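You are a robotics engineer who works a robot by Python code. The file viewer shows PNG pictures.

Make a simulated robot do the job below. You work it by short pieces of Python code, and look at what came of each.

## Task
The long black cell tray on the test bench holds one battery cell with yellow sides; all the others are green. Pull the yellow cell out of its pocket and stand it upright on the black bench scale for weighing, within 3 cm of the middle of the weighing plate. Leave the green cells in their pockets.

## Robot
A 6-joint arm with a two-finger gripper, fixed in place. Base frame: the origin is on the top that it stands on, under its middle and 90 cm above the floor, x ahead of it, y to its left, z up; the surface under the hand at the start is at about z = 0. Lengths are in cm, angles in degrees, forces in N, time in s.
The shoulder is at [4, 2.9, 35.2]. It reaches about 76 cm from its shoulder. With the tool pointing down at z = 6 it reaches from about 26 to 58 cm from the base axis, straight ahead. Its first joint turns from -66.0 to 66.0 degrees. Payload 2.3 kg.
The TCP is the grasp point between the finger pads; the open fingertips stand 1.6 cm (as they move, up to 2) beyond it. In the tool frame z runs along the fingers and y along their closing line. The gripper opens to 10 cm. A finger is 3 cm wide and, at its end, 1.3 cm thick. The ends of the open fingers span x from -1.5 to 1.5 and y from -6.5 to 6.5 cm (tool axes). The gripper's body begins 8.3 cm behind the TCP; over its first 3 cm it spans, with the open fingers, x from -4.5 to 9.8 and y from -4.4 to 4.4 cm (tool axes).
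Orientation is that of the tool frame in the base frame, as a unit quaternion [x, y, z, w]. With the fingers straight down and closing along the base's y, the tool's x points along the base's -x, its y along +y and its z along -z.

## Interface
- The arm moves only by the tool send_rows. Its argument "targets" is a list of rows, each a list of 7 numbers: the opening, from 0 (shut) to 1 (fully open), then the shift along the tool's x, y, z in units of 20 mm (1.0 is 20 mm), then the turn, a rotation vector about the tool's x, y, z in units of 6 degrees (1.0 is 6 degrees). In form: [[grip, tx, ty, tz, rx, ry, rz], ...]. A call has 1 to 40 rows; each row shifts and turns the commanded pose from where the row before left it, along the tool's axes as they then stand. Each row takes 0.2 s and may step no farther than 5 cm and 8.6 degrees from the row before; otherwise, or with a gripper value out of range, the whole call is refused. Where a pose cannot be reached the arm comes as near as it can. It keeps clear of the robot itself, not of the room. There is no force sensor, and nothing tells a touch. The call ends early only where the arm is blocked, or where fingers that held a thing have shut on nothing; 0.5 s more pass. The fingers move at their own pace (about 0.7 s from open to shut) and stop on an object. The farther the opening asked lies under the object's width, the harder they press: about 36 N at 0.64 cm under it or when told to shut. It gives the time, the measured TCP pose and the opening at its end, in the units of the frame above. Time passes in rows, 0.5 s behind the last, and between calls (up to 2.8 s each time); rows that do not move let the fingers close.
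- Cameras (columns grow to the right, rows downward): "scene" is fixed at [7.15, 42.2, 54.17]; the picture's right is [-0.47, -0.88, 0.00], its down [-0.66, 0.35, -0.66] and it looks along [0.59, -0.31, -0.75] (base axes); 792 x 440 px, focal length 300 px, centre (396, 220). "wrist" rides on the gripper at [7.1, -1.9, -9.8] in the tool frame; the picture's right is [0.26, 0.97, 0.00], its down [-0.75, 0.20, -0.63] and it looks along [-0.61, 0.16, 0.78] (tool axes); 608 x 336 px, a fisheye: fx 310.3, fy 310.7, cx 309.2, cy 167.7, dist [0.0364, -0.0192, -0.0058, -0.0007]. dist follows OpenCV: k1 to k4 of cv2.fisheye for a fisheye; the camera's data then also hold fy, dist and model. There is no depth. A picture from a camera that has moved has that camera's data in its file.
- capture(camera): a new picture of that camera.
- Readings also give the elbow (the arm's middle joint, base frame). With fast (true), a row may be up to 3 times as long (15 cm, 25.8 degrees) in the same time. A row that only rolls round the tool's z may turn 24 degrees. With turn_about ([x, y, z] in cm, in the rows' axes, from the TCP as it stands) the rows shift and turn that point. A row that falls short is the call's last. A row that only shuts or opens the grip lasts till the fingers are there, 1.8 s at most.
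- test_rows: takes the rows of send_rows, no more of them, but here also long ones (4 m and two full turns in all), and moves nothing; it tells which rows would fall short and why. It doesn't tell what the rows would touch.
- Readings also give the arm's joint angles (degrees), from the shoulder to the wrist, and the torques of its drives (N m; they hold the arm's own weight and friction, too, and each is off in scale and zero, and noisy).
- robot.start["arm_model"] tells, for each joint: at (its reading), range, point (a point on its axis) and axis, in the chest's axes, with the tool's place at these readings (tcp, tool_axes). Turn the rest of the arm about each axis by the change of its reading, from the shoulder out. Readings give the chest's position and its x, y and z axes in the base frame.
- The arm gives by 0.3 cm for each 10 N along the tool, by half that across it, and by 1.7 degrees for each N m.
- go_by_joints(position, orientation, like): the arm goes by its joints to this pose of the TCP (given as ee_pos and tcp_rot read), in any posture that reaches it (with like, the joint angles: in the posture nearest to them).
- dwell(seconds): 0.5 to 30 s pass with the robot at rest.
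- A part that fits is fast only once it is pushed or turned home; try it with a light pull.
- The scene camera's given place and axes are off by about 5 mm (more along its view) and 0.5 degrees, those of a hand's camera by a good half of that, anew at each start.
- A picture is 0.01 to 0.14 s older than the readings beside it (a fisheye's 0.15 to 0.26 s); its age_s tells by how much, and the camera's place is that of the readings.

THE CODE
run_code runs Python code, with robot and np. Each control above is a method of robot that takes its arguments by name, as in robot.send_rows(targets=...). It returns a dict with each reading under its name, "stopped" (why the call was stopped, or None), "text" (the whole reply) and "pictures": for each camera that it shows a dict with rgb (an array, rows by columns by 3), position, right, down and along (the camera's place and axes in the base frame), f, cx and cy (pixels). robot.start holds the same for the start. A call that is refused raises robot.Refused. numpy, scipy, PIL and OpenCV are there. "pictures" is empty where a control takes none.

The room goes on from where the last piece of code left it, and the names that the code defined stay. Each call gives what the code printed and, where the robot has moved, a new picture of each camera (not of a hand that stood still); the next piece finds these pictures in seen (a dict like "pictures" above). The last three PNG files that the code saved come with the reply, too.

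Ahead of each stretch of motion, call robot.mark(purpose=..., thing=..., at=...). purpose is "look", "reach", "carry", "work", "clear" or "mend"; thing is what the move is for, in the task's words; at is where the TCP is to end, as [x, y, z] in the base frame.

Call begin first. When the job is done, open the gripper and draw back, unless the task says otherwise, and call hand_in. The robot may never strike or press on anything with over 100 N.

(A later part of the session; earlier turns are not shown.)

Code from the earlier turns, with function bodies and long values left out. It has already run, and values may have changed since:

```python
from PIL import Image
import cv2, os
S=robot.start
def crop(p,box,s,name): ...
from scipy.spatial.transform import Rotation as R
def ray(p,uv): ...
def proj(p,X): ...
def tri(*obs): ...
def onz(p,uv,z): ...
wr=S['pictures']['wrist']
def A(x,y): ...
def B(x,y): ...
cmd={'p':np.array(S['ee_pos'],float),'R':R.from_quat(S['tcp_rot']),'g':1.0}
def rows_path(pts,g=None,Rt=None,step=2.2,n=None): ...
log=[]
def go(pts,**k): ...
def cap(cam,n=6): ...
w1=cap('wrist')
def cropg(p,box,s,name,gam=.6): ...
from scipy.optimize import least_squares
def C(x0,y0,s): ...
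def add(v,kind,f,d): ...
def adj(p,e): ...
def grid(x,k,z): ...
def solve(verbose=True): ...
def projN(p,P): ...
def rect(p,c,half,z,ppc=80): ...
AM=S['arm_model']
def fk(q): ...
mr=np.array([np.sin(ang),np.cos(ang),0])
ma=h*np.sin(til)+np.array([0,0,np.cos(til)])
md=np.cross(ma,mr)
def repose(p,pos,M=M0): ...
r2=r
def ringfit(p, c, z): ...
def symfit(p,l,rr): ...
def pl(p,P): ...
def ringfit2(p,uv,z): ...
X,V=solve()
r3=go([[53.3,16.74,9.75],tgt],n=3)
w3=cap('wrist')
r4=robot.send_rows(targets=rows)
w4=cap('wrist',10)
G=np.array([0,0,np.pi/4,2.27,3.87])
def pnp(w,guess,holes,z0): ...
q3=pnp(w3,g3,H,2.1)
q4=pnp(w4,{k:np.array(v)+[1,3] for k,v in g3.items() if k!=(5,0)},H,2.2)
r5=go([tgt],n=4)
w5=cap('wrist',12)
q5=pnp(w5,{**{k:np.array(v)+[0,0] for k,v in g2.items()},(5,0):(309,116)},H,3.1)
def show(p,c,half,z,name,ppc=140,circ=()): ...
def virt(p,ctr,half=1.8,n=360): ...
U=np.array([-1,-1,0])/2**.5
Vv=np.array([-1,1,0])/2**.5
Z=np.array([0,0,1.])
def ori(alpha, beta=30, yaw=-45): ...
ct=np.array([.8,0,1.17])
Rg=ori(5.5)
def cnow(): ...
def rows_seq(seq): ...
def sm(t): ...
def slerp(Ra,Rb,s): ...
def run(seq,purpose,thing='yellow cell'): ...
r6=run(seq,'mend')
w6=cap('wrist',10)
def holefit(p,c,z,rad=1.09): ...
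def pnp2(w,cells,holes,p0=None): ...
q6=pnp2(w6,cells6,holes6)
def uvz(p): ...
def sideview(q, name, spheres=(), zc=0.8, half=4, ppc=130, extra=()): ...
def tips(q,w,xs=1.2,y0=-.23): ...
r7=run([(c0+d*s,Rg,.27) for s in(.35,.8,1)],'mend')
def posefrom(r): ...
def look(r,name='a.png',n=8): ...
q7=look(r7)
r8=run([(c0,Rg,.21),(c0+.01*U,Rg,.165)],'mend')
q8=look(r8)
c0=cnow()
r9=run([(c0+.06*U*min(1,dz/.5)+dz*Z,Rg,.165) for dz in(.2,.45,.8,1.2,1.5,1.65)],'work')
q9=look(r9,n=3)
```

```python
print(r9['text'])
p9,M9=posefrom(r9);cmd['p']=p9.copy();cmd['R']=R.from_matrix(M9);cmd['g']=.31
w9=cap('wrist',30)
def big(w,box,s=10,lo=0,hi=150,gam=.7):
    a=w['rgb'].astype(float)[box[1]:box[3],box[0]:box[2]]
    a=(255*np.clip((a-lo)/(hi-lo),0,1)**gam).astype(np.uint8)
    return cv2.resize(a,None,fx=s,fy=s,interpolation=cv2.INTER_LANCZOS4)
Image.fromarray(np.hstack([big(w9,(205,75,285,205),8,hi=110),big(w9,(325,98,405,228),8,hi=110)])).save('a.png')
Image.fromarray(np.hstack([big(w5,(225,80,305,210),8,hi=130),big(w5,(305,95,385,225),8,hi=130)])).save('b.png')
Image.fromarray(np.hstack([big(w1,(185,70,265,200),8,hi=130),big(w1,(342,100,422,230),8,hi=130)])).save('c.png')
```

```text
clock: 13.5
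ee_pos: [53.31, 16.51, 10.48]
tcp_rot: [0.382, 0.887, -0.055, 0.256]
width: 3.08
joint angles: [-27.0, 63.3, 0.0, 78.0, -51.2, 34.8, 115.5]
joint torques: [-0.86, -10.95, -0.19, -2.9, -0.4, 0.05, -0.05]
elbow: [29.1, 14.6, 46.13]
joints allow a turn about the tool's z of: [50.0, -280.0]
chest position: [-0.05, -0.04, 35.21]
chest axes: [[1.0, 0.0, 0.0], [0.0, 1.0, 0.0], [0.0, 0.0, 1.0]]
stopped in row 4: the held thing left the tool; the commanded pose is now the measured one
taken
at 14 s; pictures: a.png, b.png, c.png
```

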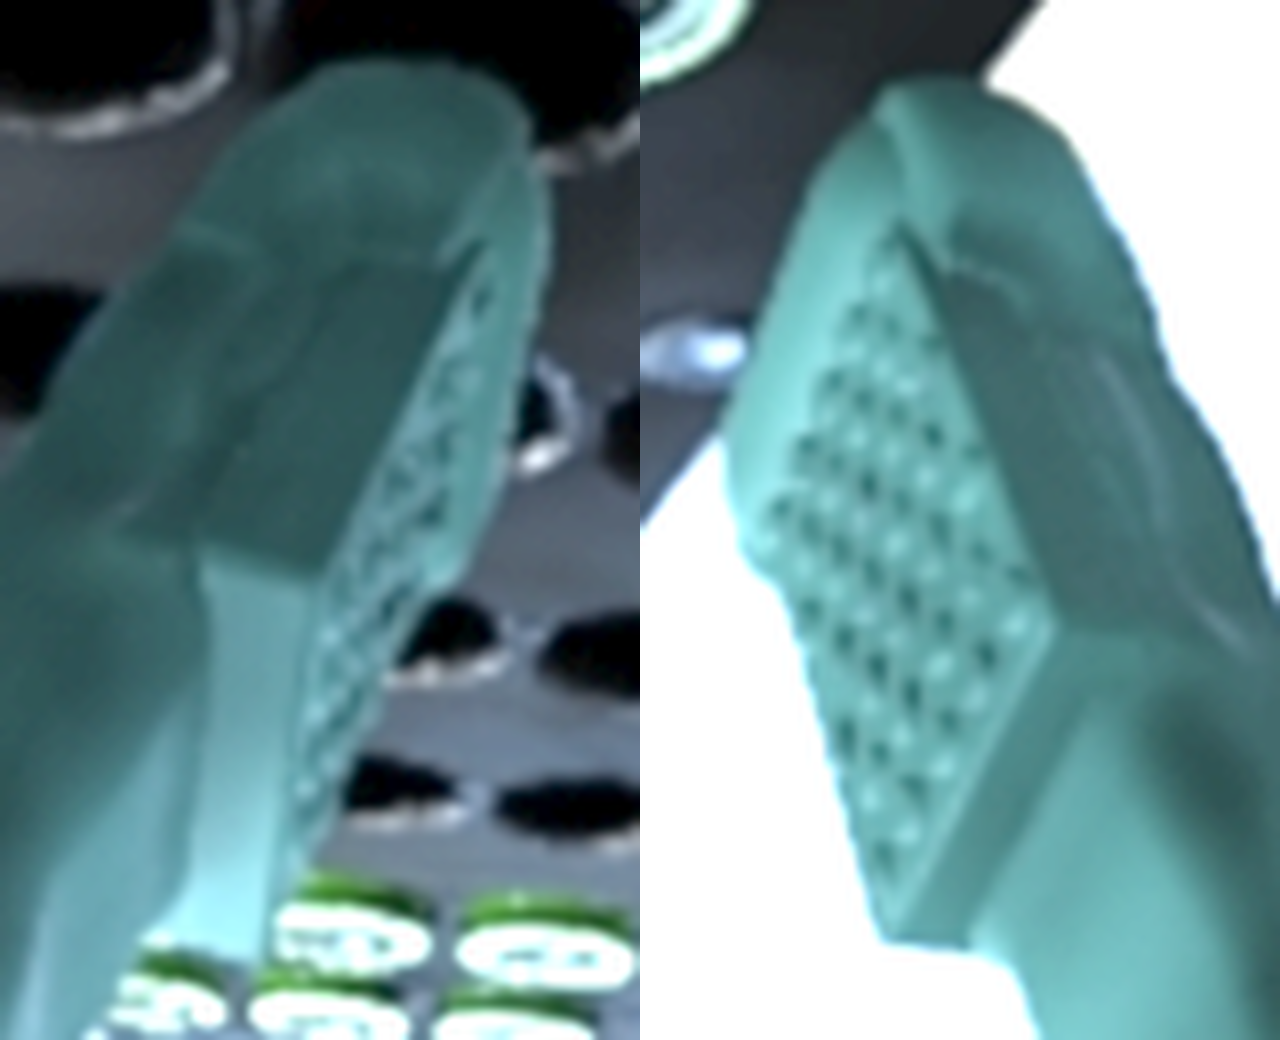

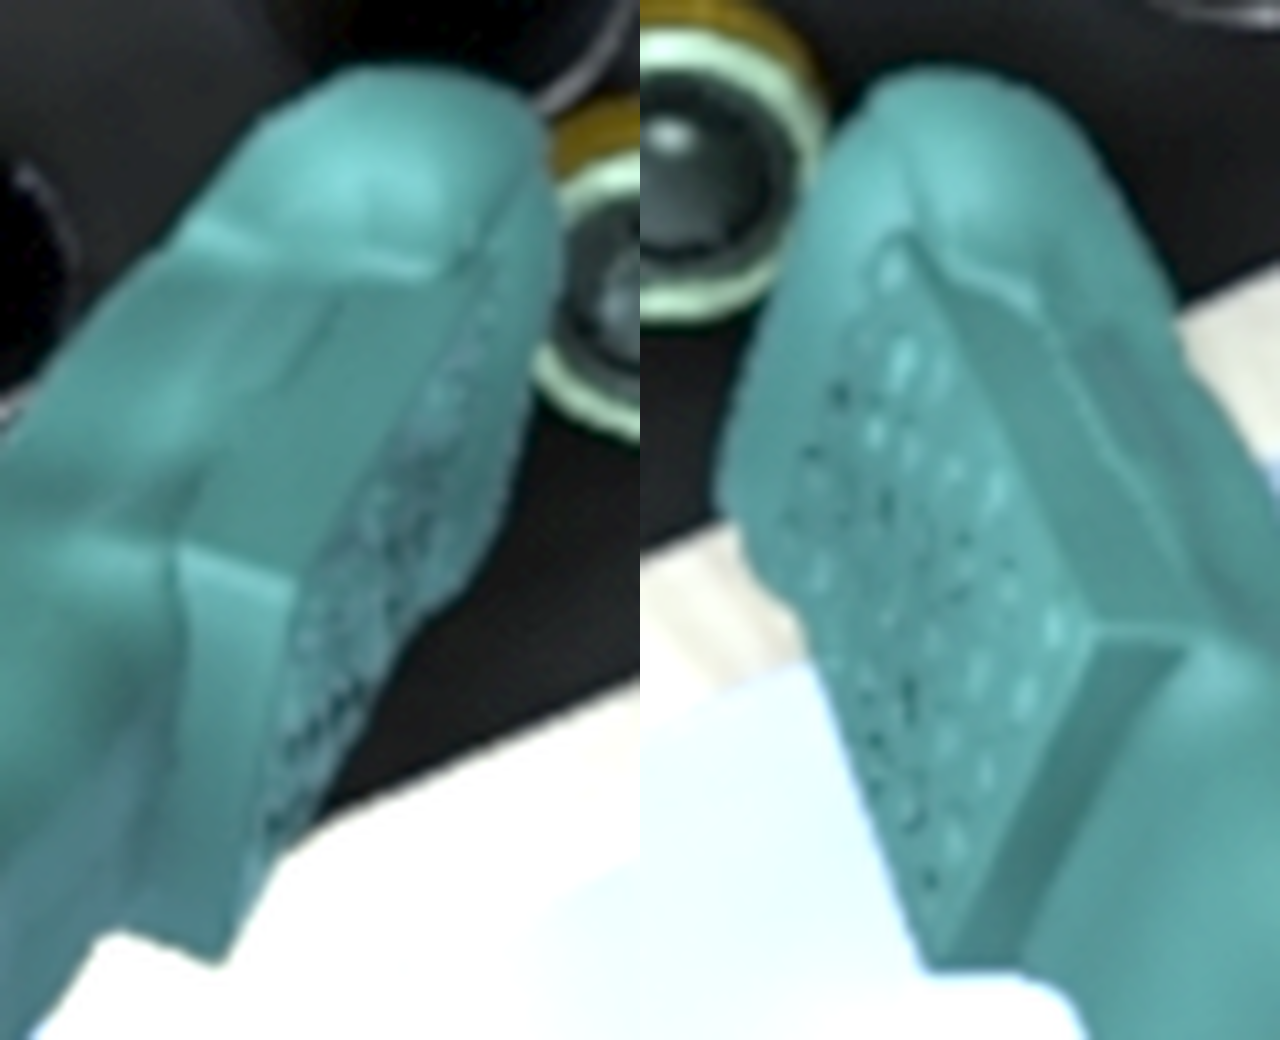

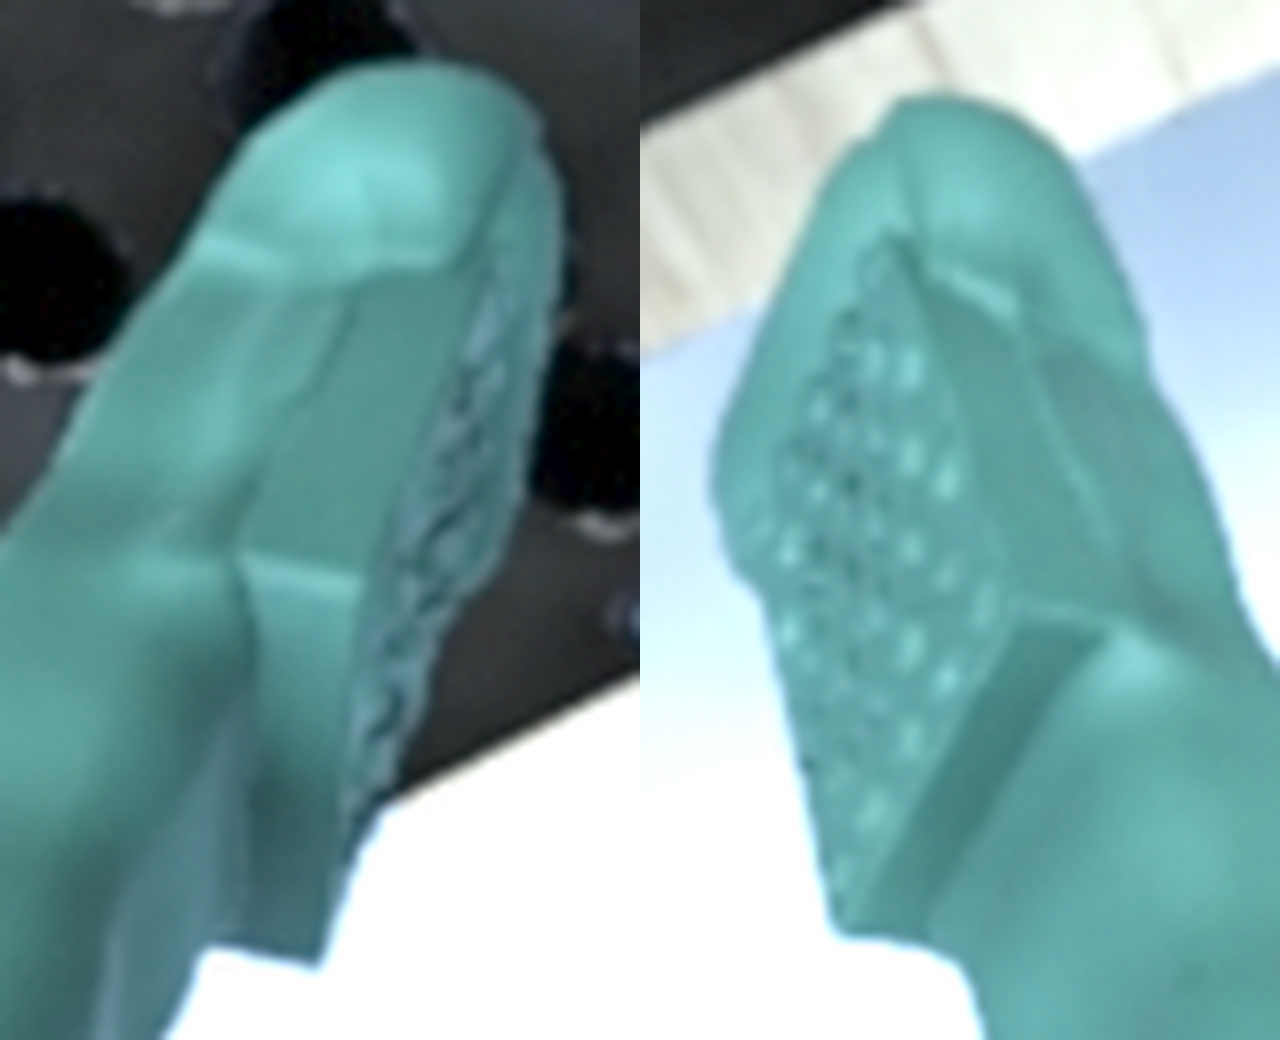

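```python
FR={'w0':(wr,S),'w1':(w1,log[0]),'w3':(w3,r3),'w4':(w4,r4),'w5':(w5,r5),'w6':(w6,r6),'w7':(q7,r7),'w8':(q8,r8),'w9':(w9,r9)}
Q={'w0':V['w0'],'w1':V['w1'],'w3':q3,'w4':q4,'w5':q5,'w6':q6,'w7':q7,'w8':q8,'w9':dict(q9,rgb=w9['rgb'])}
def fingermask(rgb):
    a=cv2.GaussianBlur(rgb.astype(float),(0,0),1);m=(a[...,1]>1.35*a[...,0])&(a[...,1]>22)&(a[...,2]>.7*a[...,1])&(a[...,2]<1.25*a[...,1])
    m=cv2.morphologyEx(m.astype(np.uint8),cv2.MORPH_OPEN,np.ones((9,9),np.uint8));return cv2.dilate(m,np.ones((5,5),np.uint8))>0
green=[(i,j) for i in(0,1) for j in range(8)]+[(2,j) for j in range(2,8)]
OB=[]
for v,q in Q.items():
    Gv,z0=(X[:5],X[5]-.44) if v in('w0','w1') else (G,0)
    m=fingermask(q['rgb'])
    for i in range(16):
        for j in range(8):
            k=(i,j)
            if k==(5,0):continue
            cell=k in green;c=grid(Gv,k,z0+.44*cell)
            ring=projN(q,c+1.3*np.array([[np.cos(a),np.sin(a),0] for a in np.linspace(0,6.28,16)]))
            if ring[:,0].min()<1 or ring[:,0].max()>606 or ring[:,1].min()<1 or ring[:,1].max()>260:continue
            if m[ring[:,1].astype(int),ring[:,0].astype(int)].any():continue
            d=c-q['position']
            if -d[2]/np.linalg.norm(d)<.3:continue
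            uv,dd=(ringfit if cell else holefit)(q,c,c[2])
            if np.abs(dd).max()<.28:OB.append((v,k,cell,uv))
print({v:sum(o[0]==v for o in OB) for v in Q})
vs=list(Q)
base={v:repose(FR[v][0],*posefrom(FR[v][1])) for v in vs}
def cams2(x): return {v:adj(base[v],x[7:13]+x[13+6*i:19+6*i]) for i,v in enumerate(vs)}
OBv={v:[o for o in OB if o[0]==v] for v in vs}
def res2(x):
    Cm=cams2(x);r=[]
    for v in vs:
        Pw=np.array([grid(x,o[1],x[5]+x[6]*o[2]) for o in OBv[v]]);r.append(((projN(Cm[v],Pw)-np.array([o[3] for o in OBv[v]]))/.35).ravel())
    sig=np.concatenate([[.15]*3+[.4]*3 if v in('w3','w4','w7','w8') else [.06]*3+[.12]*3 for v in vs])
    return np.r_[np.concatenate(r),x[7:10]/.3,x[10:13]/.3,x[13:]/sig]
o=least_squares(res2,np.r_[53.4,16.7,np.pi/4,2.27,3.87,7.8,.44,np.zeros(6+6*len(vs))],loss='soft_l1',f_scale=2)
X2=o.x;sd=np.sqrt(np.diag(np.linalg.inv(o.jac.T@o.jac)))
print(np.sqrt(np.mean(o.fun**2)),X2[:7],sd[:7]);print(X2[7:13],sd[7:13]);print(X2[13:].reshape(-1,6))
print('cam in tool',np.array([7.08,-1.9,-9.8])+np.array([mr,md,ma]).T@X2[7:10])
```

```text
{'w0': 89, 'w1': 34, 'w3': 20, 'w4': 22, 'w5': 21, 'w6': 17, 'w7': 16, 'w8': 17, 'w9': 18}
0.6354677780070944 [53.31  16.71   0.788  2.253  3.844  7.612  0.417] [0.075 0.19  0.002 0.006 0.011 0.275 0.01 ]
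[ 0.129  0.103  0.365 -0.043 -0.118  0.243] [0.173 0.238 0.171 0.068 0.118 0.101]
[[-0.014  0.078 -0.002  0.009 -0.046 -0.056]
 [ 0.128 -0.142 -0.295  0.191 -0.071  0.026]
 [-0.081  0.087  0.028  0.041 -0.021 -0.018]
 [-0.015  0.11   0.057  0.003 -0.042 -0.1  ]
 [-0.04   0.002  0.164 -0.031  0.051 -0.024]
 [ 0.018 -0.006 -0.007 -0.007  0.019  0.044]
 [-0.049  0.022  0.054  0.096  0.084  0.062]
 [ 0.003 -0.058  0.029 -0.325  0.     0.158]
 [-0.027  0.01   0.009 -0.128  0.025  0.037]]
cam in tool [ 6.814 -1.695 -9.581]
at 14 s; pictures: none, as the robot has not moved
```

```python
G=np.array([0,0,X2[2],X2[3],X2[4]])
def camframe(w):
    q=adj(repose(w,[0,0,0]),np.r_[0,0,0,X2[10:13]]);q['position']=np.zeros(3);return q
ims=[]
E={}
for v in ['w0','w1','w3','w5','w6','w9','w4','w8','w7']:
    w,r_=FR[v];q=camframe(w);wd=r_['width']
    out=[]
    for sgn in(-1,1):
        ys=np.arange(-.6,.6,.01);es=[]
        for x in np.arange(6.1,7.41,.1):
            yy=1.67+sgn*(wd/2+ys)
            uv=projN(q,np.stack([np.full_like(yy,x),yy,np.full_like(yy,-11.2)],-1)).astype(np.float32)
            pr=cv2.remap(w['rgb'].astype(np.float32),uv[None,:,0],uv[None,:,1],cv2.INTER_LINEAR)[0][:,1]
            gd=np.abs(np.gradient(cv2.GaussianBlur(pr[None],(0,0),2.5)[0]));gd[np.abs(ys-.05)>.25]=0
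            es.append(yy[np.argmax(gd)])
        out.append(np.array(es))
    E[v]=out;print(v,wd,'\n',out[0].round(2),'\n',out[1].round(2))
def flat(w,c,half=2.4,z=-11.2,ppc=130,hi=120):
    q=camframe(w);im=rect(q,c,half,z,ppc);im=(255*np.clip(im/hi,0,1)**.7).astype(np.uint8).copy()
    for t in np.arange(np.ceil(c[0]-half),c[0]+half):
        yy=int((t-c[0]+half)*ppc);cv2.line(im,(0,yy),(im.shape[1],yy),(255,0,0),1);cv2.putText(im,str(t),(2,yy-2),0,.5,(255,255,0))
    for t in np.arange(np.ceil(c[1]-half),c[1]+half):
        xx=int((t-c[1]+half)*ppc);cv2.line(im,(xx,0),(xx,im.shape[0]),(255,0,0),1);cv2.putText(im,str(t),(xx+2,14),0,.5,(255,255,0))
    return im
Image.fromarray(np.hstack([flat(w9,(6.9,-.5)),flat(w9,(6.9,4))])).save('a.png')
Image.fromarray(np.hstack([flat(wr,(7.1,-4.2)),flat(wr,(7.1,7.8))])).save('b.png')
Image.fromarray(np.hstack([flat(w3,(6.9,-.5)),flat(w3,(6.9,4))])).save('c.png')
```

```text
w0 10.01 
 [-3.5 -3.5 -3.5 -3.5 -3.5 -3.5 -3.5 -3.5 -3.5 -3.5 -3.5 -3.5 -3.5 -3.5] 
 [6.8  6.78 6.78 6.78 6.81 6.81 6.8  6.66 6.66 6.7  6.72 6.64 6.54 6.48]
w1 4.57 
 [-0.68 -0.67 -0.68 -0.69 -0.66 -0.66 -0.67 -0.68 -0.68 -0.67 -0.67 -0.68
 -0.67 -0.66] 
 [3.94 3.93 3.93 3.94 3.93 3.93 3.92 3.93 3.93 3.94 3.93 3.93 3.94 3.93]
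w3 2.95 
 [0.14 0.14 0.14 0.15 0.13 0.14 0.15 0.14 0.14 0.15 0.14 0.14 0.15 0.16] 
 [3.13 3.13 3.13 3.13 3.14 3.13 3.14 3.13 3.14 3.13 3.14 3.13 3.13 3.13]
w5 1.24 
 [1.01 1.03 1.25 1.03 1.04 1.09 1.13 1.04 1.17 1.04 1.04 1.04 1.05 1.04] 
 [2.28 2.29 2.26 2.26 2.21 2.16 2.22 2.18 2.29 2.3  2.29 2.29 2.3  2.29]
w6 2.62 
 [0.32 0.3  0.31 0.31 0.3  0.31 0.49 0.44 0.31 0.32 0.31 0.31 0.32 0.3 ] 
 [2.97 2.98 2.97 2.98 2.97 2.98 2.97 2.98 2.78 2.78 2.79 2.99 2.98 2.98]
w9 3.08 
 [0.1  0.1  0.09 0.1  0.1  0.08 0.08 0.09 0.28 0.1  0.11 0.23 0.2  0.11] 
 [3.18 3.17 3.18 3.17 3.17 3.18 3.18 3.17 3.18 3.12 3.11 3.06 3.18 3.18]
w4 1.31 
 [0.99 0.97 0.98 0.97 0.98 0.97 0.97 0.98 0.99 0.99 0.99 1.16 1.06 1.21] 
 [2.22 2.25 2.17 2.2  2.22 2.24 2.24 2.23 2.18 2.15 2.25 2.19 2.13 2.35]
w8 1.84 
 [0.89 0.95 0.77 0.75 0.76 0.77 0.75 0.76 0.77 0.75 0.76 0.77 0.76 0.76] 
 [2.4  2.55 2.55 2.55 2.54 2.55 2.54 2.55 2.54 2.55 2.54 2.55 2.55 2.55]
w7 2.62 
 [0.32 0.3  0.31 0.3  0.3  0.31 0.31 0.3  0.31 0.32 0.3  0.3  0.32 0.33] 
 [2.97 2.97 2.96 2.98 2.97 2.97 2.97 2.98 2.97 2.99 2.98 2.98 2.98 2.98]
at 14 s; pictures: a.png, b.png, c.png
```

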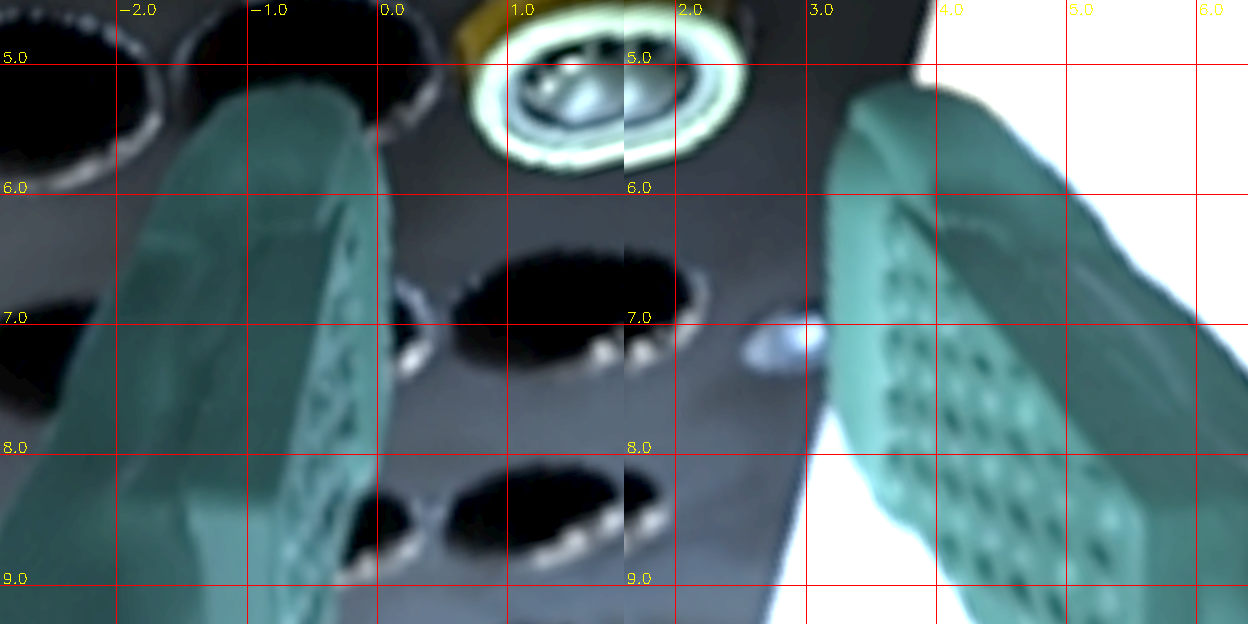

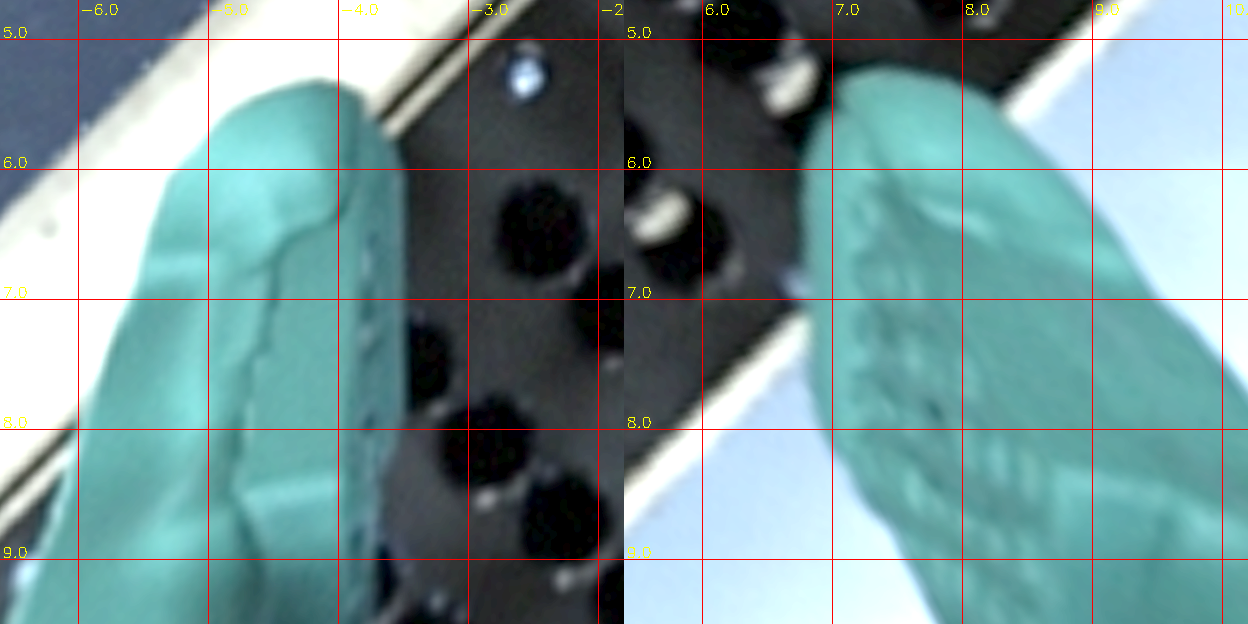

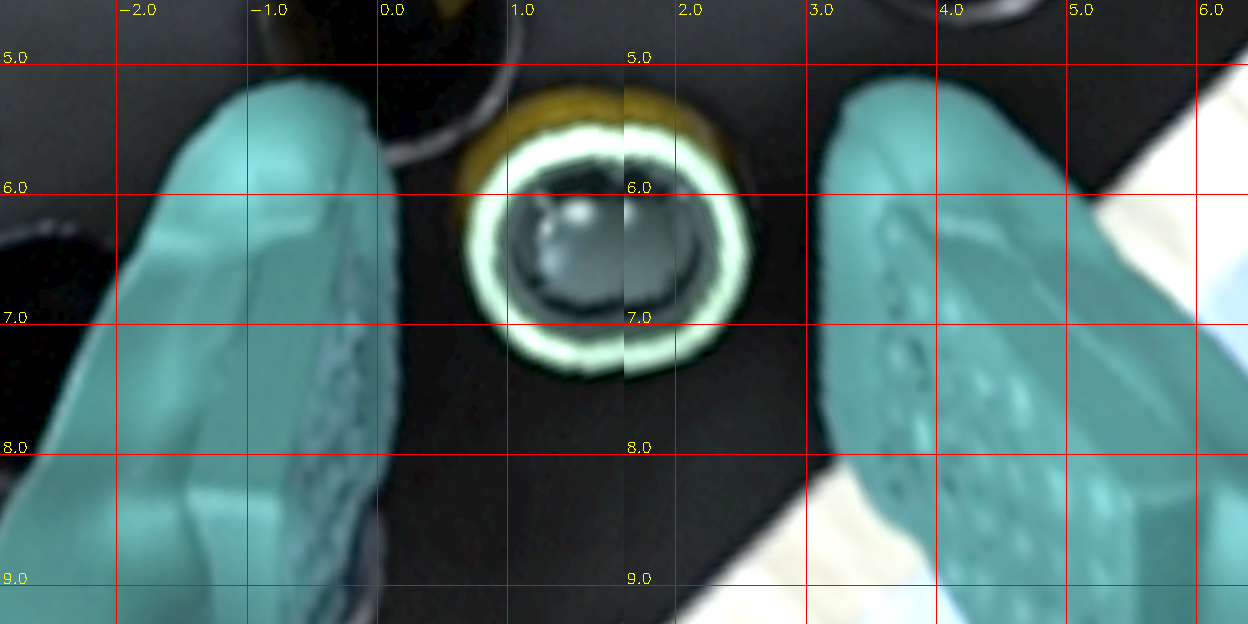

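```python
def axes(q):
    Rm=np.eye(3);t=np.zeros(3);out=[]
    for i in range(7):
        ax=np.array(AM['axis'][i],float)
        if not ax.any():continue
        ax/=np.linalg.norm(ax);o=np.array(AM['point'][i],float)
        out.append((Rm@o+t+[0,0,35.2],Rm@ax))
        Qm=R.from_rotvec(ax*np.radians(q[i]-AM['at'][i])).as_matrix()
        t=t+Rm@(o-Qm@o);Rm=Rm@Qm
    return out
idx=[0,1,3,4,5,6];sg=np.array([.2,.3,.15,.06,.06,.025])
def wrench(r,free,verbose=True):
    q=r['joint angles'];p,M=fk(q);dt=(np.array(r['joint torques'])-free)[idx];w=r['width']
    res={}
    for nm,y in(('A',-(w/2+.73)),('mid',0),('B',w/2+.73)):
        c=p+M@np.array([.75,y,1.2])-[0,0,.5]
        J=np.array([-np.cross(a,c-o)/100 for o,a in axes(q)])
        F=np.linalg.lstsq(J/sg[:,None],dt/sg,rcond=None)[0];e=(J@F-dt)
        res[nm]=uvz(F)
        if verbose:print(nm,'F on hand uvz',uvz(F).round(1),'chi2',((e/sg)**2).sum().round(1),e.round(2))
    return res
free=(np.array(r6['joint torques'])+np.array(r9['joint torques']))/2
print('w7');wrench(r7,free);print('w8');wrench(r8,free)
free0=(np.array(r2['joint torques'])+np.array(r5['joint torques']))/2
print('w3');wrench(r3,free0);print('w4');wrench(r4,free0)
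C2=cams2(X2);P=np.r_[X2[:2],X2[5]]
Mrot=R.from_rotvec(np.radians(X2[10:13])).as_matrix()
def tips(q,w):
    Mc=np.array([q['right'],q['down'],q['along']]).T@Mrot.T@np.array([mr,md,ma])
    zc=11.05-(3-(w/2+.73))**2/19
    return [q['position']+Mc@np.array([-6.01,1.64+s*(w/2+.73),zc]) for s in(-1,1)]
for v in('w3','w4','w5','w6','w7','w8','w9'):
    q=C2[v];T=tips(q,FR[v][1]['width']);p,M=posefrom(FR[v][1])
    u_,d_=ringfit(q,P,P[2]+.417)
    print(v,'A',uvz(T[0]-P),'B',uvz(T[1]-P),'fk c',uvz(p+M@ct-P),'cell',uvz(np.r_[d_,0])[:2])
```

```text
w7
A F on hand uvz [2.1 0.7 9.2] chi2 38.5 [ 0.6  -1.16  0.31  0.08 -0.09  0.06]
mid F on hand uvz [2.8 0.7 9.7] chi2 23.0 [ 0.42 -0.91  0.34  0.05 -0.11 -0.01]
B F on hand uvz [ 3.7  1.1 10.2] chi2 30.4 [ 0.41 -0.76  0.27 -0.03 -0.1  -0.09]
w8
A F on hand uvz [ 3.  -0.8  6.2] chi2 52.4 [ 0.45 -0.92  0.28  0.01 -0.04  0.15]
mid F on hand uvz [ 3.4 -1.   6.5] chi2 25.4 [ 0.25 -0.72  0.35  0.01 -0.07  0.08]
B F on hand uvz [ 3.8 -0.9  6.8] chi2 12.4 [ 0.16 -0.57  0.36 -0.04 -0.08  0.02]
w3
A F on hand uvz [-1.4 -1.2 11.6] chi2 21.8 [ 0.59  0.42 -0.31  0.13  0.03  0.04]
mid F on hand uvz [-0.9 -1.7 11.7] chi2 8.2 [ 0.16  0.5  -0.29  0.04  0.04 -0.  ]
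B F on hand uvz [-0.2 -2.1 11.8] chi2 11.9 [-0.23  0.51 -0.33 -0.06  0.03 -0.03]
w4
A F on hand uvz [-0.8 -0.1  4.2] chi2 1.3 [-0.15  0.06 -0.02 -0.04  0.    0.01]
mid F on hand uvz [-0.7 -0.2  4.2] chi2 2.7 [-0.24  0.05 -0.03 -0.06  0.    0.  ]
B F on hand uvz [-0.6 -0.3  4.2] chi2 5.0 [-0.33  0.03 -0.05 -0.09  0.   -0.01]
w3 A [ 1.911 -1.206  0.797] B [-1.204  1.916  0.794] fk c [0.337 0.506 1.033] cell [-0.028 -0.   ]
w4 A [ 1.503 -0.472  0.96 ] B [-0.452  1.491  0.956] fk c [0.574 0.63  1.094] cell [ 0.113 -0.141]
w5 A [ 1.505 -0.397  1.814] B [-0.403  1.514  1.818] fk c [0.591 0.676 2.094] cell [-0.141  0.113]
w6 A [ 1.936 -0.252  1.128] B [-2.125 -0.257  1.52 ] fk c [-0.108 -0.147  1.551] cell [-0.141  0.085]
w7 A [ 2.03  -0.158  0.425] B [-2.031 -0.163  0.818] fk c [-0.053  0.014  0.861] cell [-0.099  0.071]
w8 A [ 1.811 -0.177  0.472] B [-1.475 -0.19   0.778] fk c [ 0.146 -0.047  0.811] cell [0.057 0.028]
w9 A [ 2.372 -0.157  1.02 ] B [-2.146 -0.153  1.471] fk c [0.068 0.005 1.456] cell [-0.028  0.057]
at 14 s; pictures: none, as the robot has not moved
```

```python
mount=X2[7:13].copy()
def look(r,name='a.png',n=8,lift=0):
    w=cap('wrist',n);p,M=posefrom(r)
    p0=adj(repose(w,p-P,M),mount)
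    ok=lambda uv:14<uv[0]<600 and 16<uv[1]<325
    m=fingermask(w['rgb']);m=cv2.dilate(m.astype(np.uint8),np.ones((15,15),np.uint8))>0
    cs={k:proj(p0,grid(G,k,.42)) for k in green};hs={(i,j):proj(p0,grid(G,(i,j),0)) for i in range(3,8) for j in range(8) if (i,j)!=(5,0)}
    f=lambda D:{k:v for k,v in D.items() if ok(v) and not m[int(v[1]),int(v[0])]}
    q=pnp2(w,f(cs),f(hs),p0)
    T=tips(q,r['width']);print('A',uvz(T[0]),'B',uvz(T[1]),'mid',uvz((T[0]+T[1])/2))
    u_,d_=ringfit(q,np.zeros(3),.417+lift);print('cell',uvz(np.r_[d_,0])[:2])
    sideview(q,name,[(t,.73) for t in T]);return q
Rg=ori(3.8);Ra=cmd['R'];c0=cnow();d=.04*U+.22*Vv
print(np.degrees(np.arcsin(Ra.as_matrix()[2,1])))
r10=run([(c0+d*.5-.2*Z,slerp(Ra,Rg,.5),.28),(c0+d-.5*Z,Rg,.245),(c0+d-.85*Z,Rg,.245),(c0+d-1.05*Z,Rg,.245),(c0+d-1.05*Z,Rg,.2),(c0+d-1.06*Z,Rg,.16)],'mend')
```

```text
5.6273701464727885
{'clock': 15.4, 'ee_pos': [53.12, 16.66, 9.76], 'tcp_rot': [0.377, 0.888, -0.072, 0.254], 'width': 1.82, 'joint angles': [-27.6, 65.0, 0.0, 75.8, -50.2, 37.0, 114.1], 'joint torques': [-1.8, -6.59, -0.11, -2.04, 0.06, -0.44, -0.16], 'stopped': None}
cmd tcp [53.084 16.651  9.417] fk [53.121 16.649  9.841] 
c cmd [53.074 16.793  8.007] c fk [53.116 16.79   8.431] uvz 0.08111534260310516 0.19328273130709578 0.8194607936415874 rot err [-0.087 -0.18   0.013]
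at 15 s; pictures: scene, wrist
```

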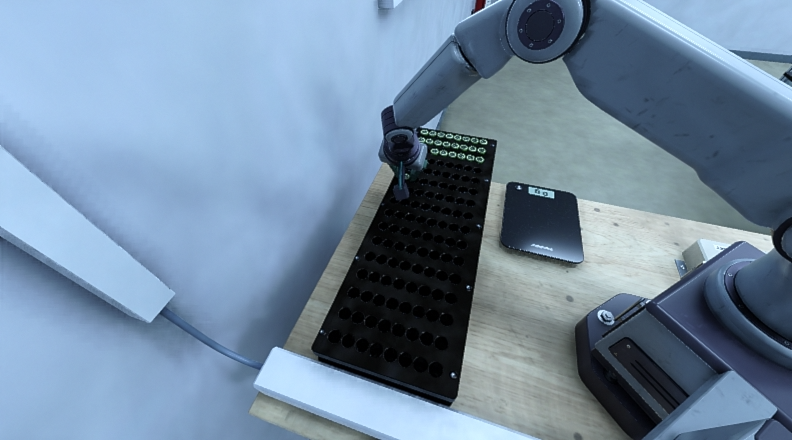

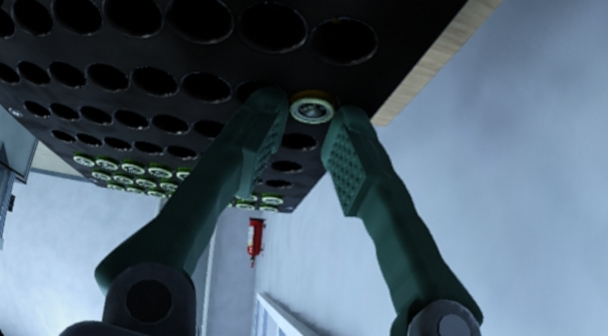

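```python
q10=look(r10);wrench(r10,free)
```

```text
taken
rms 0.29 cam [-9.181  6.045  6.995] delta [-0.026  0.042  0.012 -0.072  0.126  0.101] protr 0.431
A [1.745 0.061 0.573] B [-1.527  0.067  0.802] mid [0.109 0.064 0.688]
cell [0.042 0.014]
A F on hand uvz [ 0.9 -0.2  7.3] chi2 52.8 [ 0.43 -0.85  0.22  0.02 -0.02  0.15]
mid F on hand uvz [ 1.4 -0.4  7.6] chi2 24.6 [ 0.22 -0.63  0.29  0.02 -0.05  0.09]
B F on hand uvz [ 1.9 -0.3  8. ] chi2 9.2 [ 0.11 -0.48  0.3  -0.02 -0.06  0.03]
at 15 s; pictures: a.png
```

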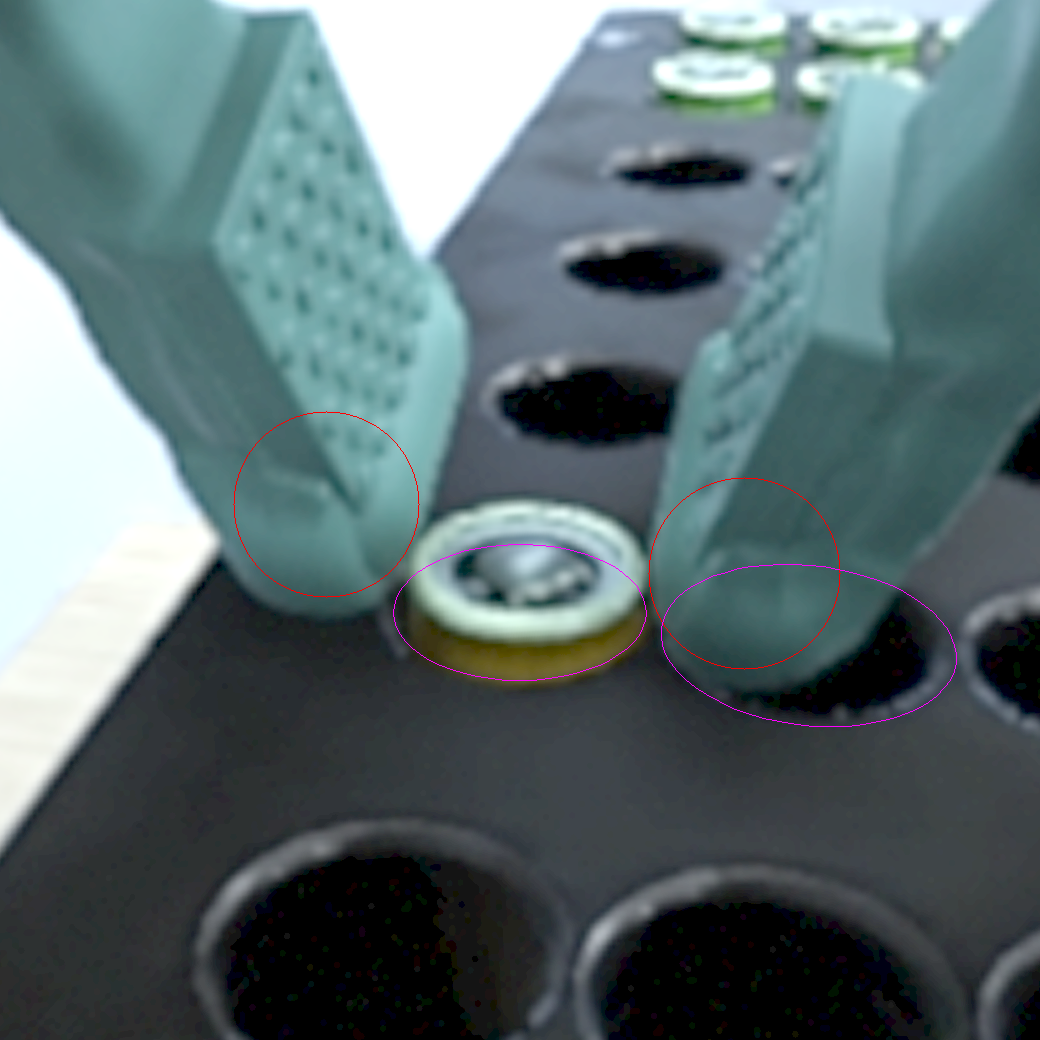

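```python
c0=cnow()
r11=run([(c0+dz*Z,Rg,.16) for dz in(.2,.45,.75,1.15,1.5,1.7)],'work')
```

```text
{'clock': 17.1, 'ee_pos': [53.17, 16.56, 11.21], 'tcp_rot': [0.376, 0.889, -0.07, 0.252], 'width': 1.59, 'joint angles': [-27.6, 63.1, 0.0, 76.4, -48.7, 38.0, 112.1], 'joint torques': [-0.91, -11.0, -0.11, -3.45, -0.26, 0.22, -0.14], 'stopped': None}
cmd tcp [53.084 16.651 11.117] fk [53.086 16.627 11.148] 
c cmd [53.074 16.793  9.707] c fk [53.075 16.764  9.737] uvz 0.12845938502128385 0.2037757374830826 2.1254760967709476 rot err [-0.242  0.049  0.1  ]
at 17 s; pictures: scene, wrist
```

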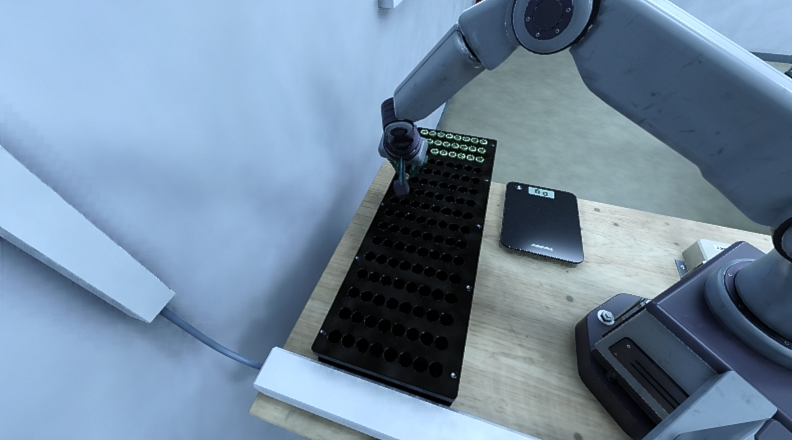

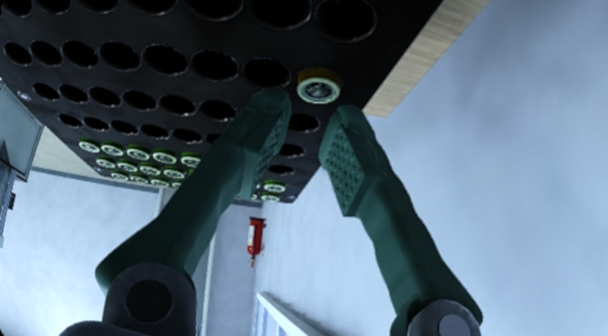

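```python
q11=look(r11,n=3)
```

```text
taken
rms 0.23 cam [-9.265  6.072  8.212] delta [-0.008 -0.086 -0.021 -0.042  0.067  0.096] protr 0.437
A [1.7   0.157 1.796] B [-1.343  0.164  1.994] mid [0.178 0.161 1.895]
cell [-0.113 -0.085]
at 17 s; pictures: a.png
```

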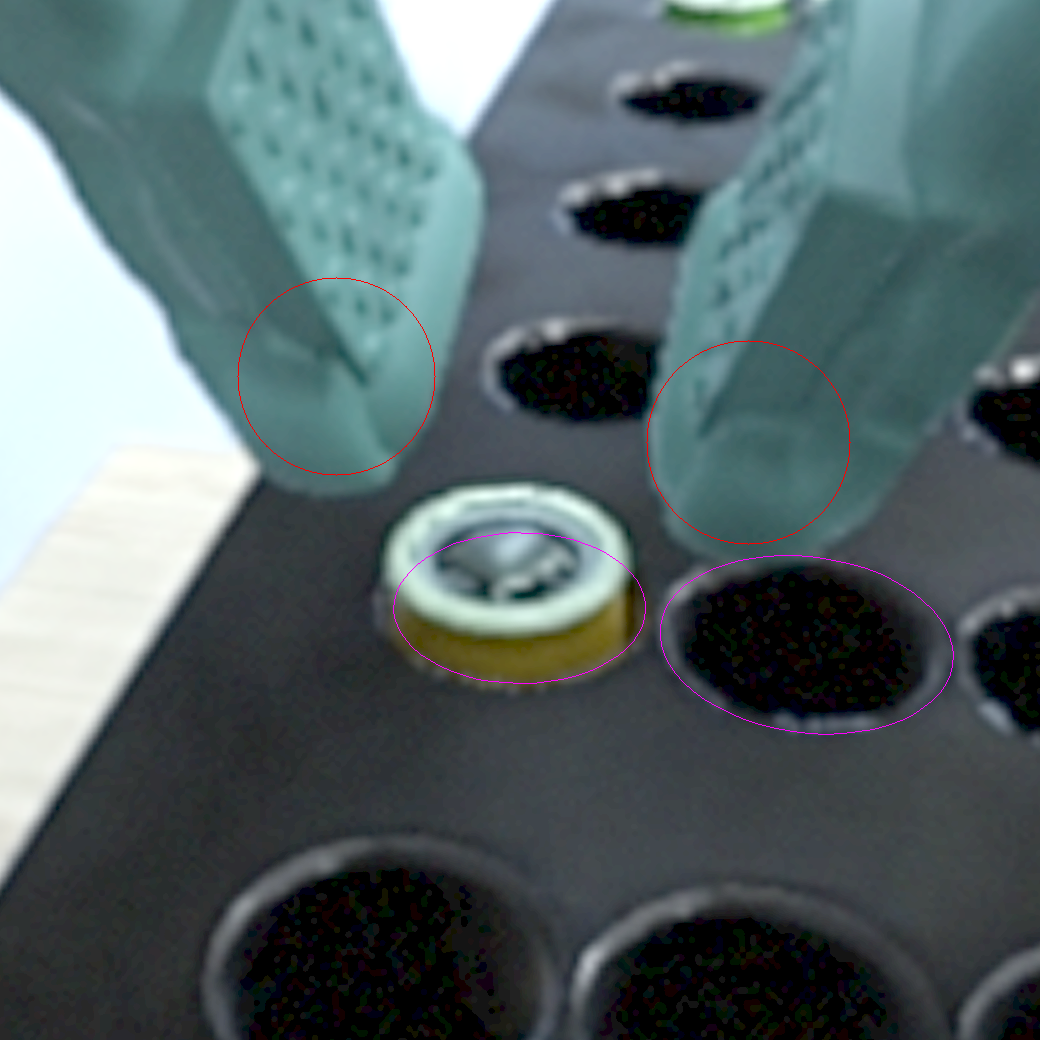

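```python
def gap(w,wd):
    q=camframe(w);out=[]
    for sgn in(-1,1):
        ys=np.arange(-.6,.6,.005);es=[]
        for x in np.arange(6.6,7.41,.05):
            yy=1.64+sgn*(wd/2+ys)
            uv=projN(q,np.stack([np.full_like(yy,x),yy,np.full_like(yy,-11.2)],-1)).astype(np.float32)
            pr=cv2.remap(w['rgb'].astype(np.float32),uv[None,:,0],uv[None,:,1],cv2.INTER_LINEAR)[0][:,1]
            gd=np.abs(np.gradient(cv2.GaussianBlur(pr[None],(0,0),5)[0]));gd[np.abs(ys)>.15]=0
            es.append(yy[np.argmax(gd)])
        out.append(np.median(es))
    return np.round(out+[out[1]-out[0]],3)
print('w11',gap(q11,1.59),'w10',gap(q10,1.82),'w8',gap(q8,1.84),'w5',gap(w5,1.24),'w4',gap(w4,1.31),'w6',gap(w6,2.62))
print(r11['pictures'].keys(),r11['text'])
w11=cap('wrist',12);s11=cap('scene',12)
q11['rgb']=w11['rgb']
ims=[]
for q in (q6,q8,dict(q9,rgb=w9['rgb']),q10,q11):
    sideview(q,'t.png',zc=.3,half=1.6,ppc=150);ims.append(np.array(Image.open('t.png')))
os.remove('t.png')
Image.fromarray(np.vstack([np.hstack(ims[:3]),np.hstack(ims[3:]+[ims[0]*0])])).save('a.png')
cropg(s11,(300,330,470,420),7,'b.png',.45)
cropg(wr,(60,0,330,190),5,'c.png',.45)
```

```text
w11 [0.865 2.46  1.595] w10 [0.75  2.555 1.805] w8 [0.76 2.55 1.79] w5 [1.045 2.29  1.245] w4 [0.995 2.225 1.23 ] w6 [0.315 2.975 2.66 ]
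dict_keys([]) clock: 17.1
ee_pos: [53.17, 16.56, 11.21]
tcp_rot: [0.376, 0.889, -0.07, 0.252]
width: 1.59
joint angles: [-27.6, 63.1, 0.0, 76.4, -48.7, 38.0, 112.1]
joint torques: [-0.91, -11.0, -0.11, -3.45, -0.26, 0.22, -0.14]
elbow: [28.99, 14.96, 46.31]
joints allow a turn about the tool's z of: [60.0, -280.0]
chest position: [-0.05, -0.04, 35.21]
chest axes: [[1.0, 0.0, 0.0], [0.0, 1.0, 0.0], [0.0, 0.0, 1.0]]
taken
taken
at 17 s; pictures: a.png, b.png, c.png
```

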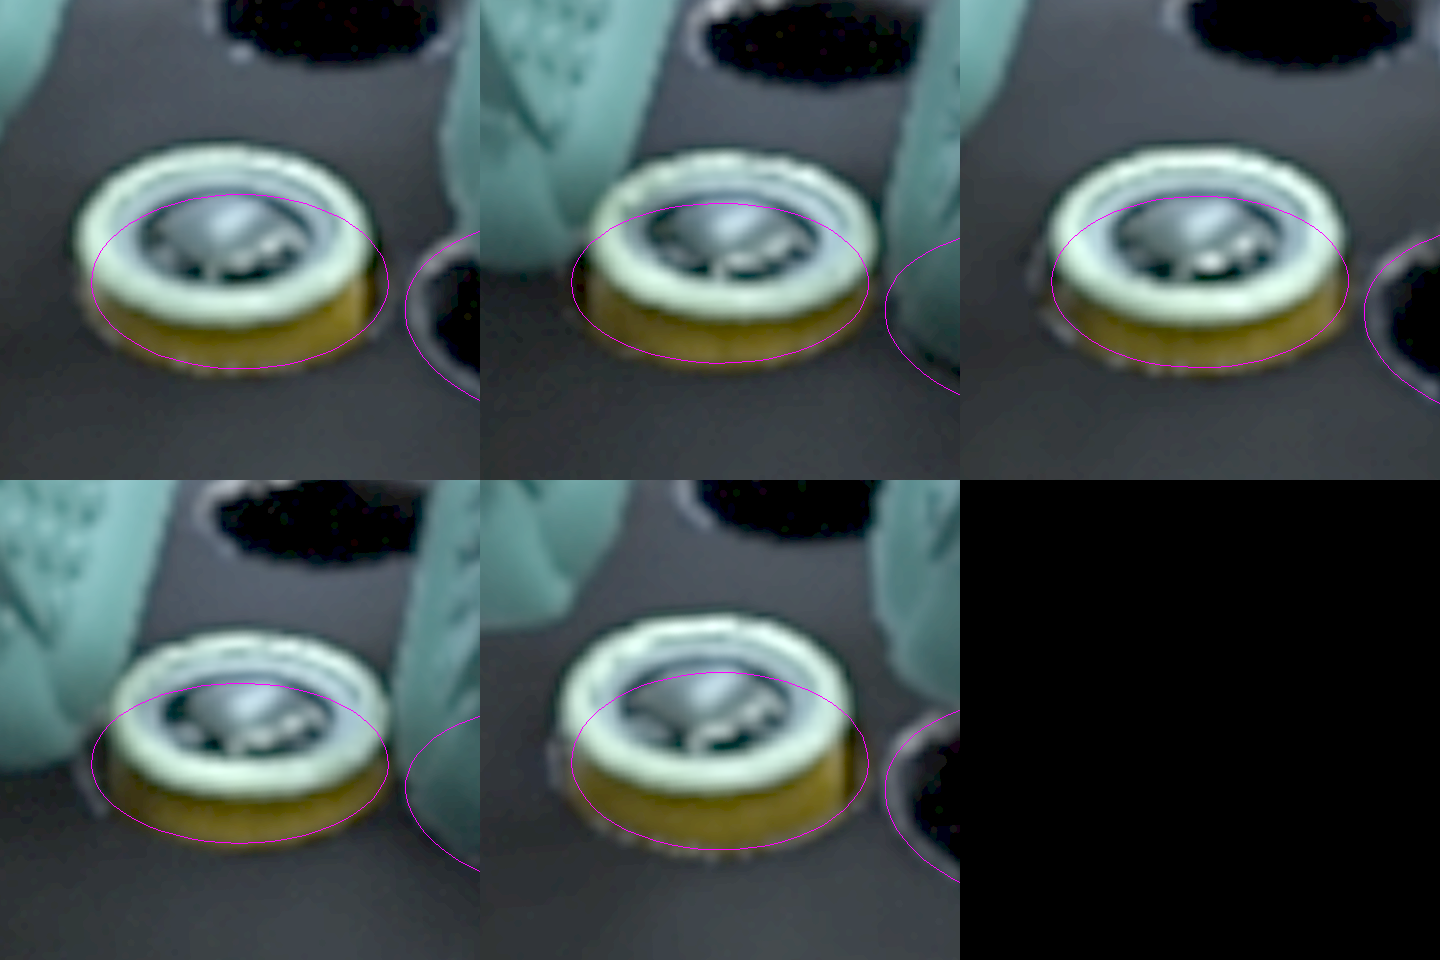

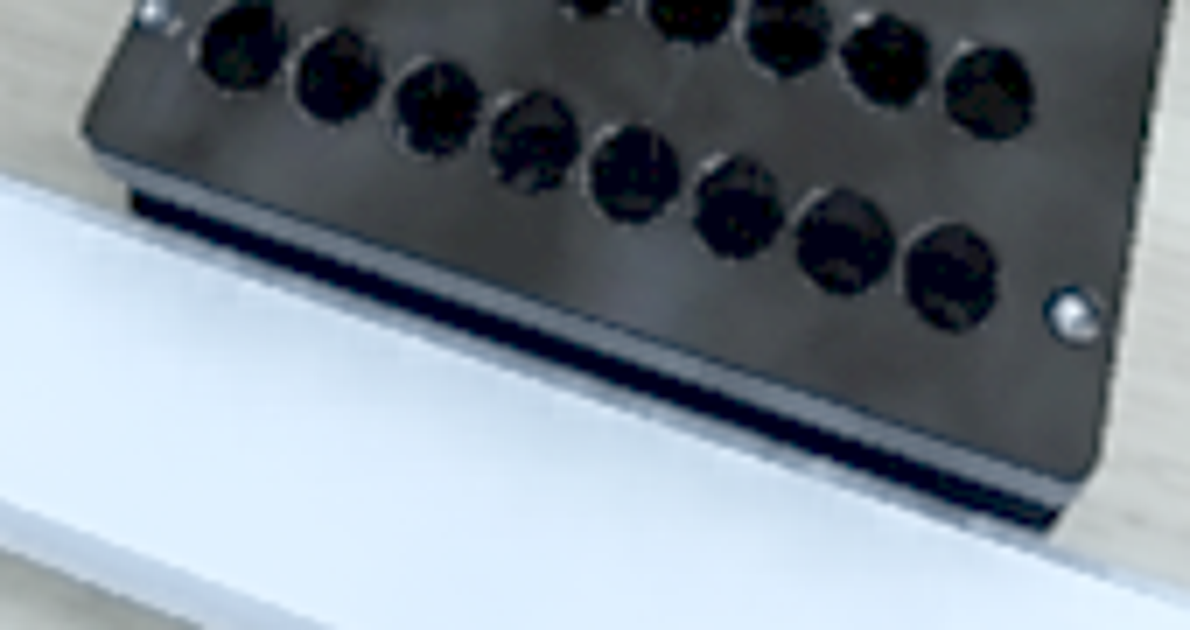

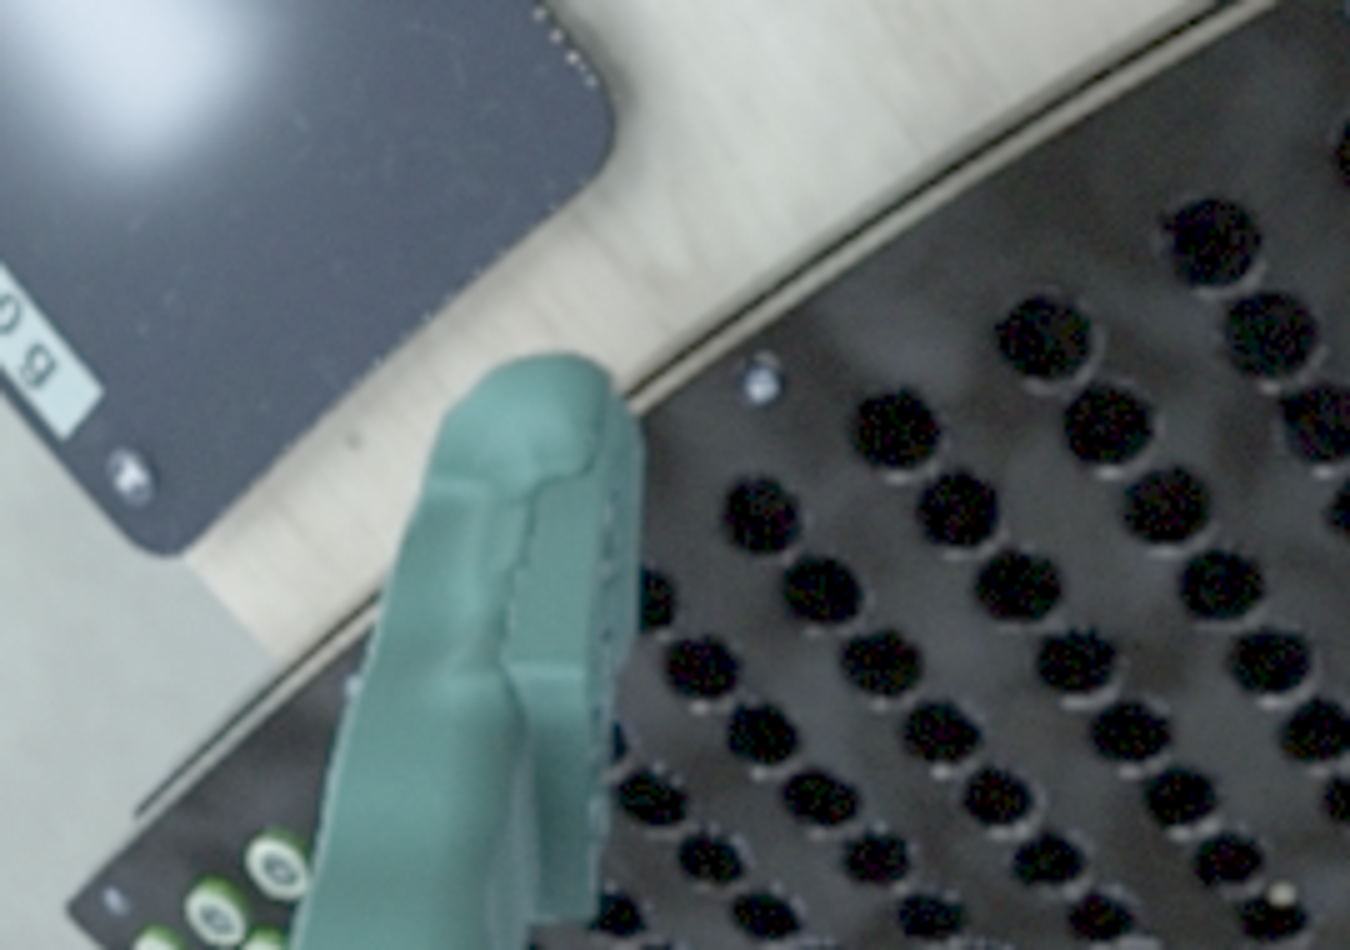

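```python
Rg=ori(5.6);Ra=cmd['R'];c0=cnow();d=-.02*U-.08*Vv
r12=run([(c0+d*.5-.3*Z,slerp(Ra,Rg,.5),.25),(c0+d-.8*Z,Rg,.25),(c0+d-1.35*Z,Rg,.25),(c0+d-1.72*Z,Rg,.25),(c0+d-1.72*Z,Rg,.2),(c0+d-1.73*Z,Rg,.165)],'mend')
```

```text
{'clock': 19.4, 'ee_pos': [53.13, 16.54, 9.81], 'tcp_rot': [0.382, 0.886, -0.055, 0.257], 'width': 1.87, 'joint angles': [-27.2, 64.2, 0.0, 77.9, -52.6, 34.6, 117.4], 'joint torques': [-1.63, -9.93, -0.15, -3.87, -0.3, -0.09, -0.13], 'stopped': 'stopped in row 5: the held thing left the tool; the commanded pose is now the measured one'}
cmd tcp [53.123 16.577  9.384] fk [53.164 16.511  9.863] 
c cmd [53.145 16.751  7.977] c fk [53.188 16.685  8.457] uvz 0.10390662712646692 0.06851627944956387 0.8449267672134635 rot err [ 0.045 -0.098 -0.19 ]
at 19 s; pictures: scene, wrist
```

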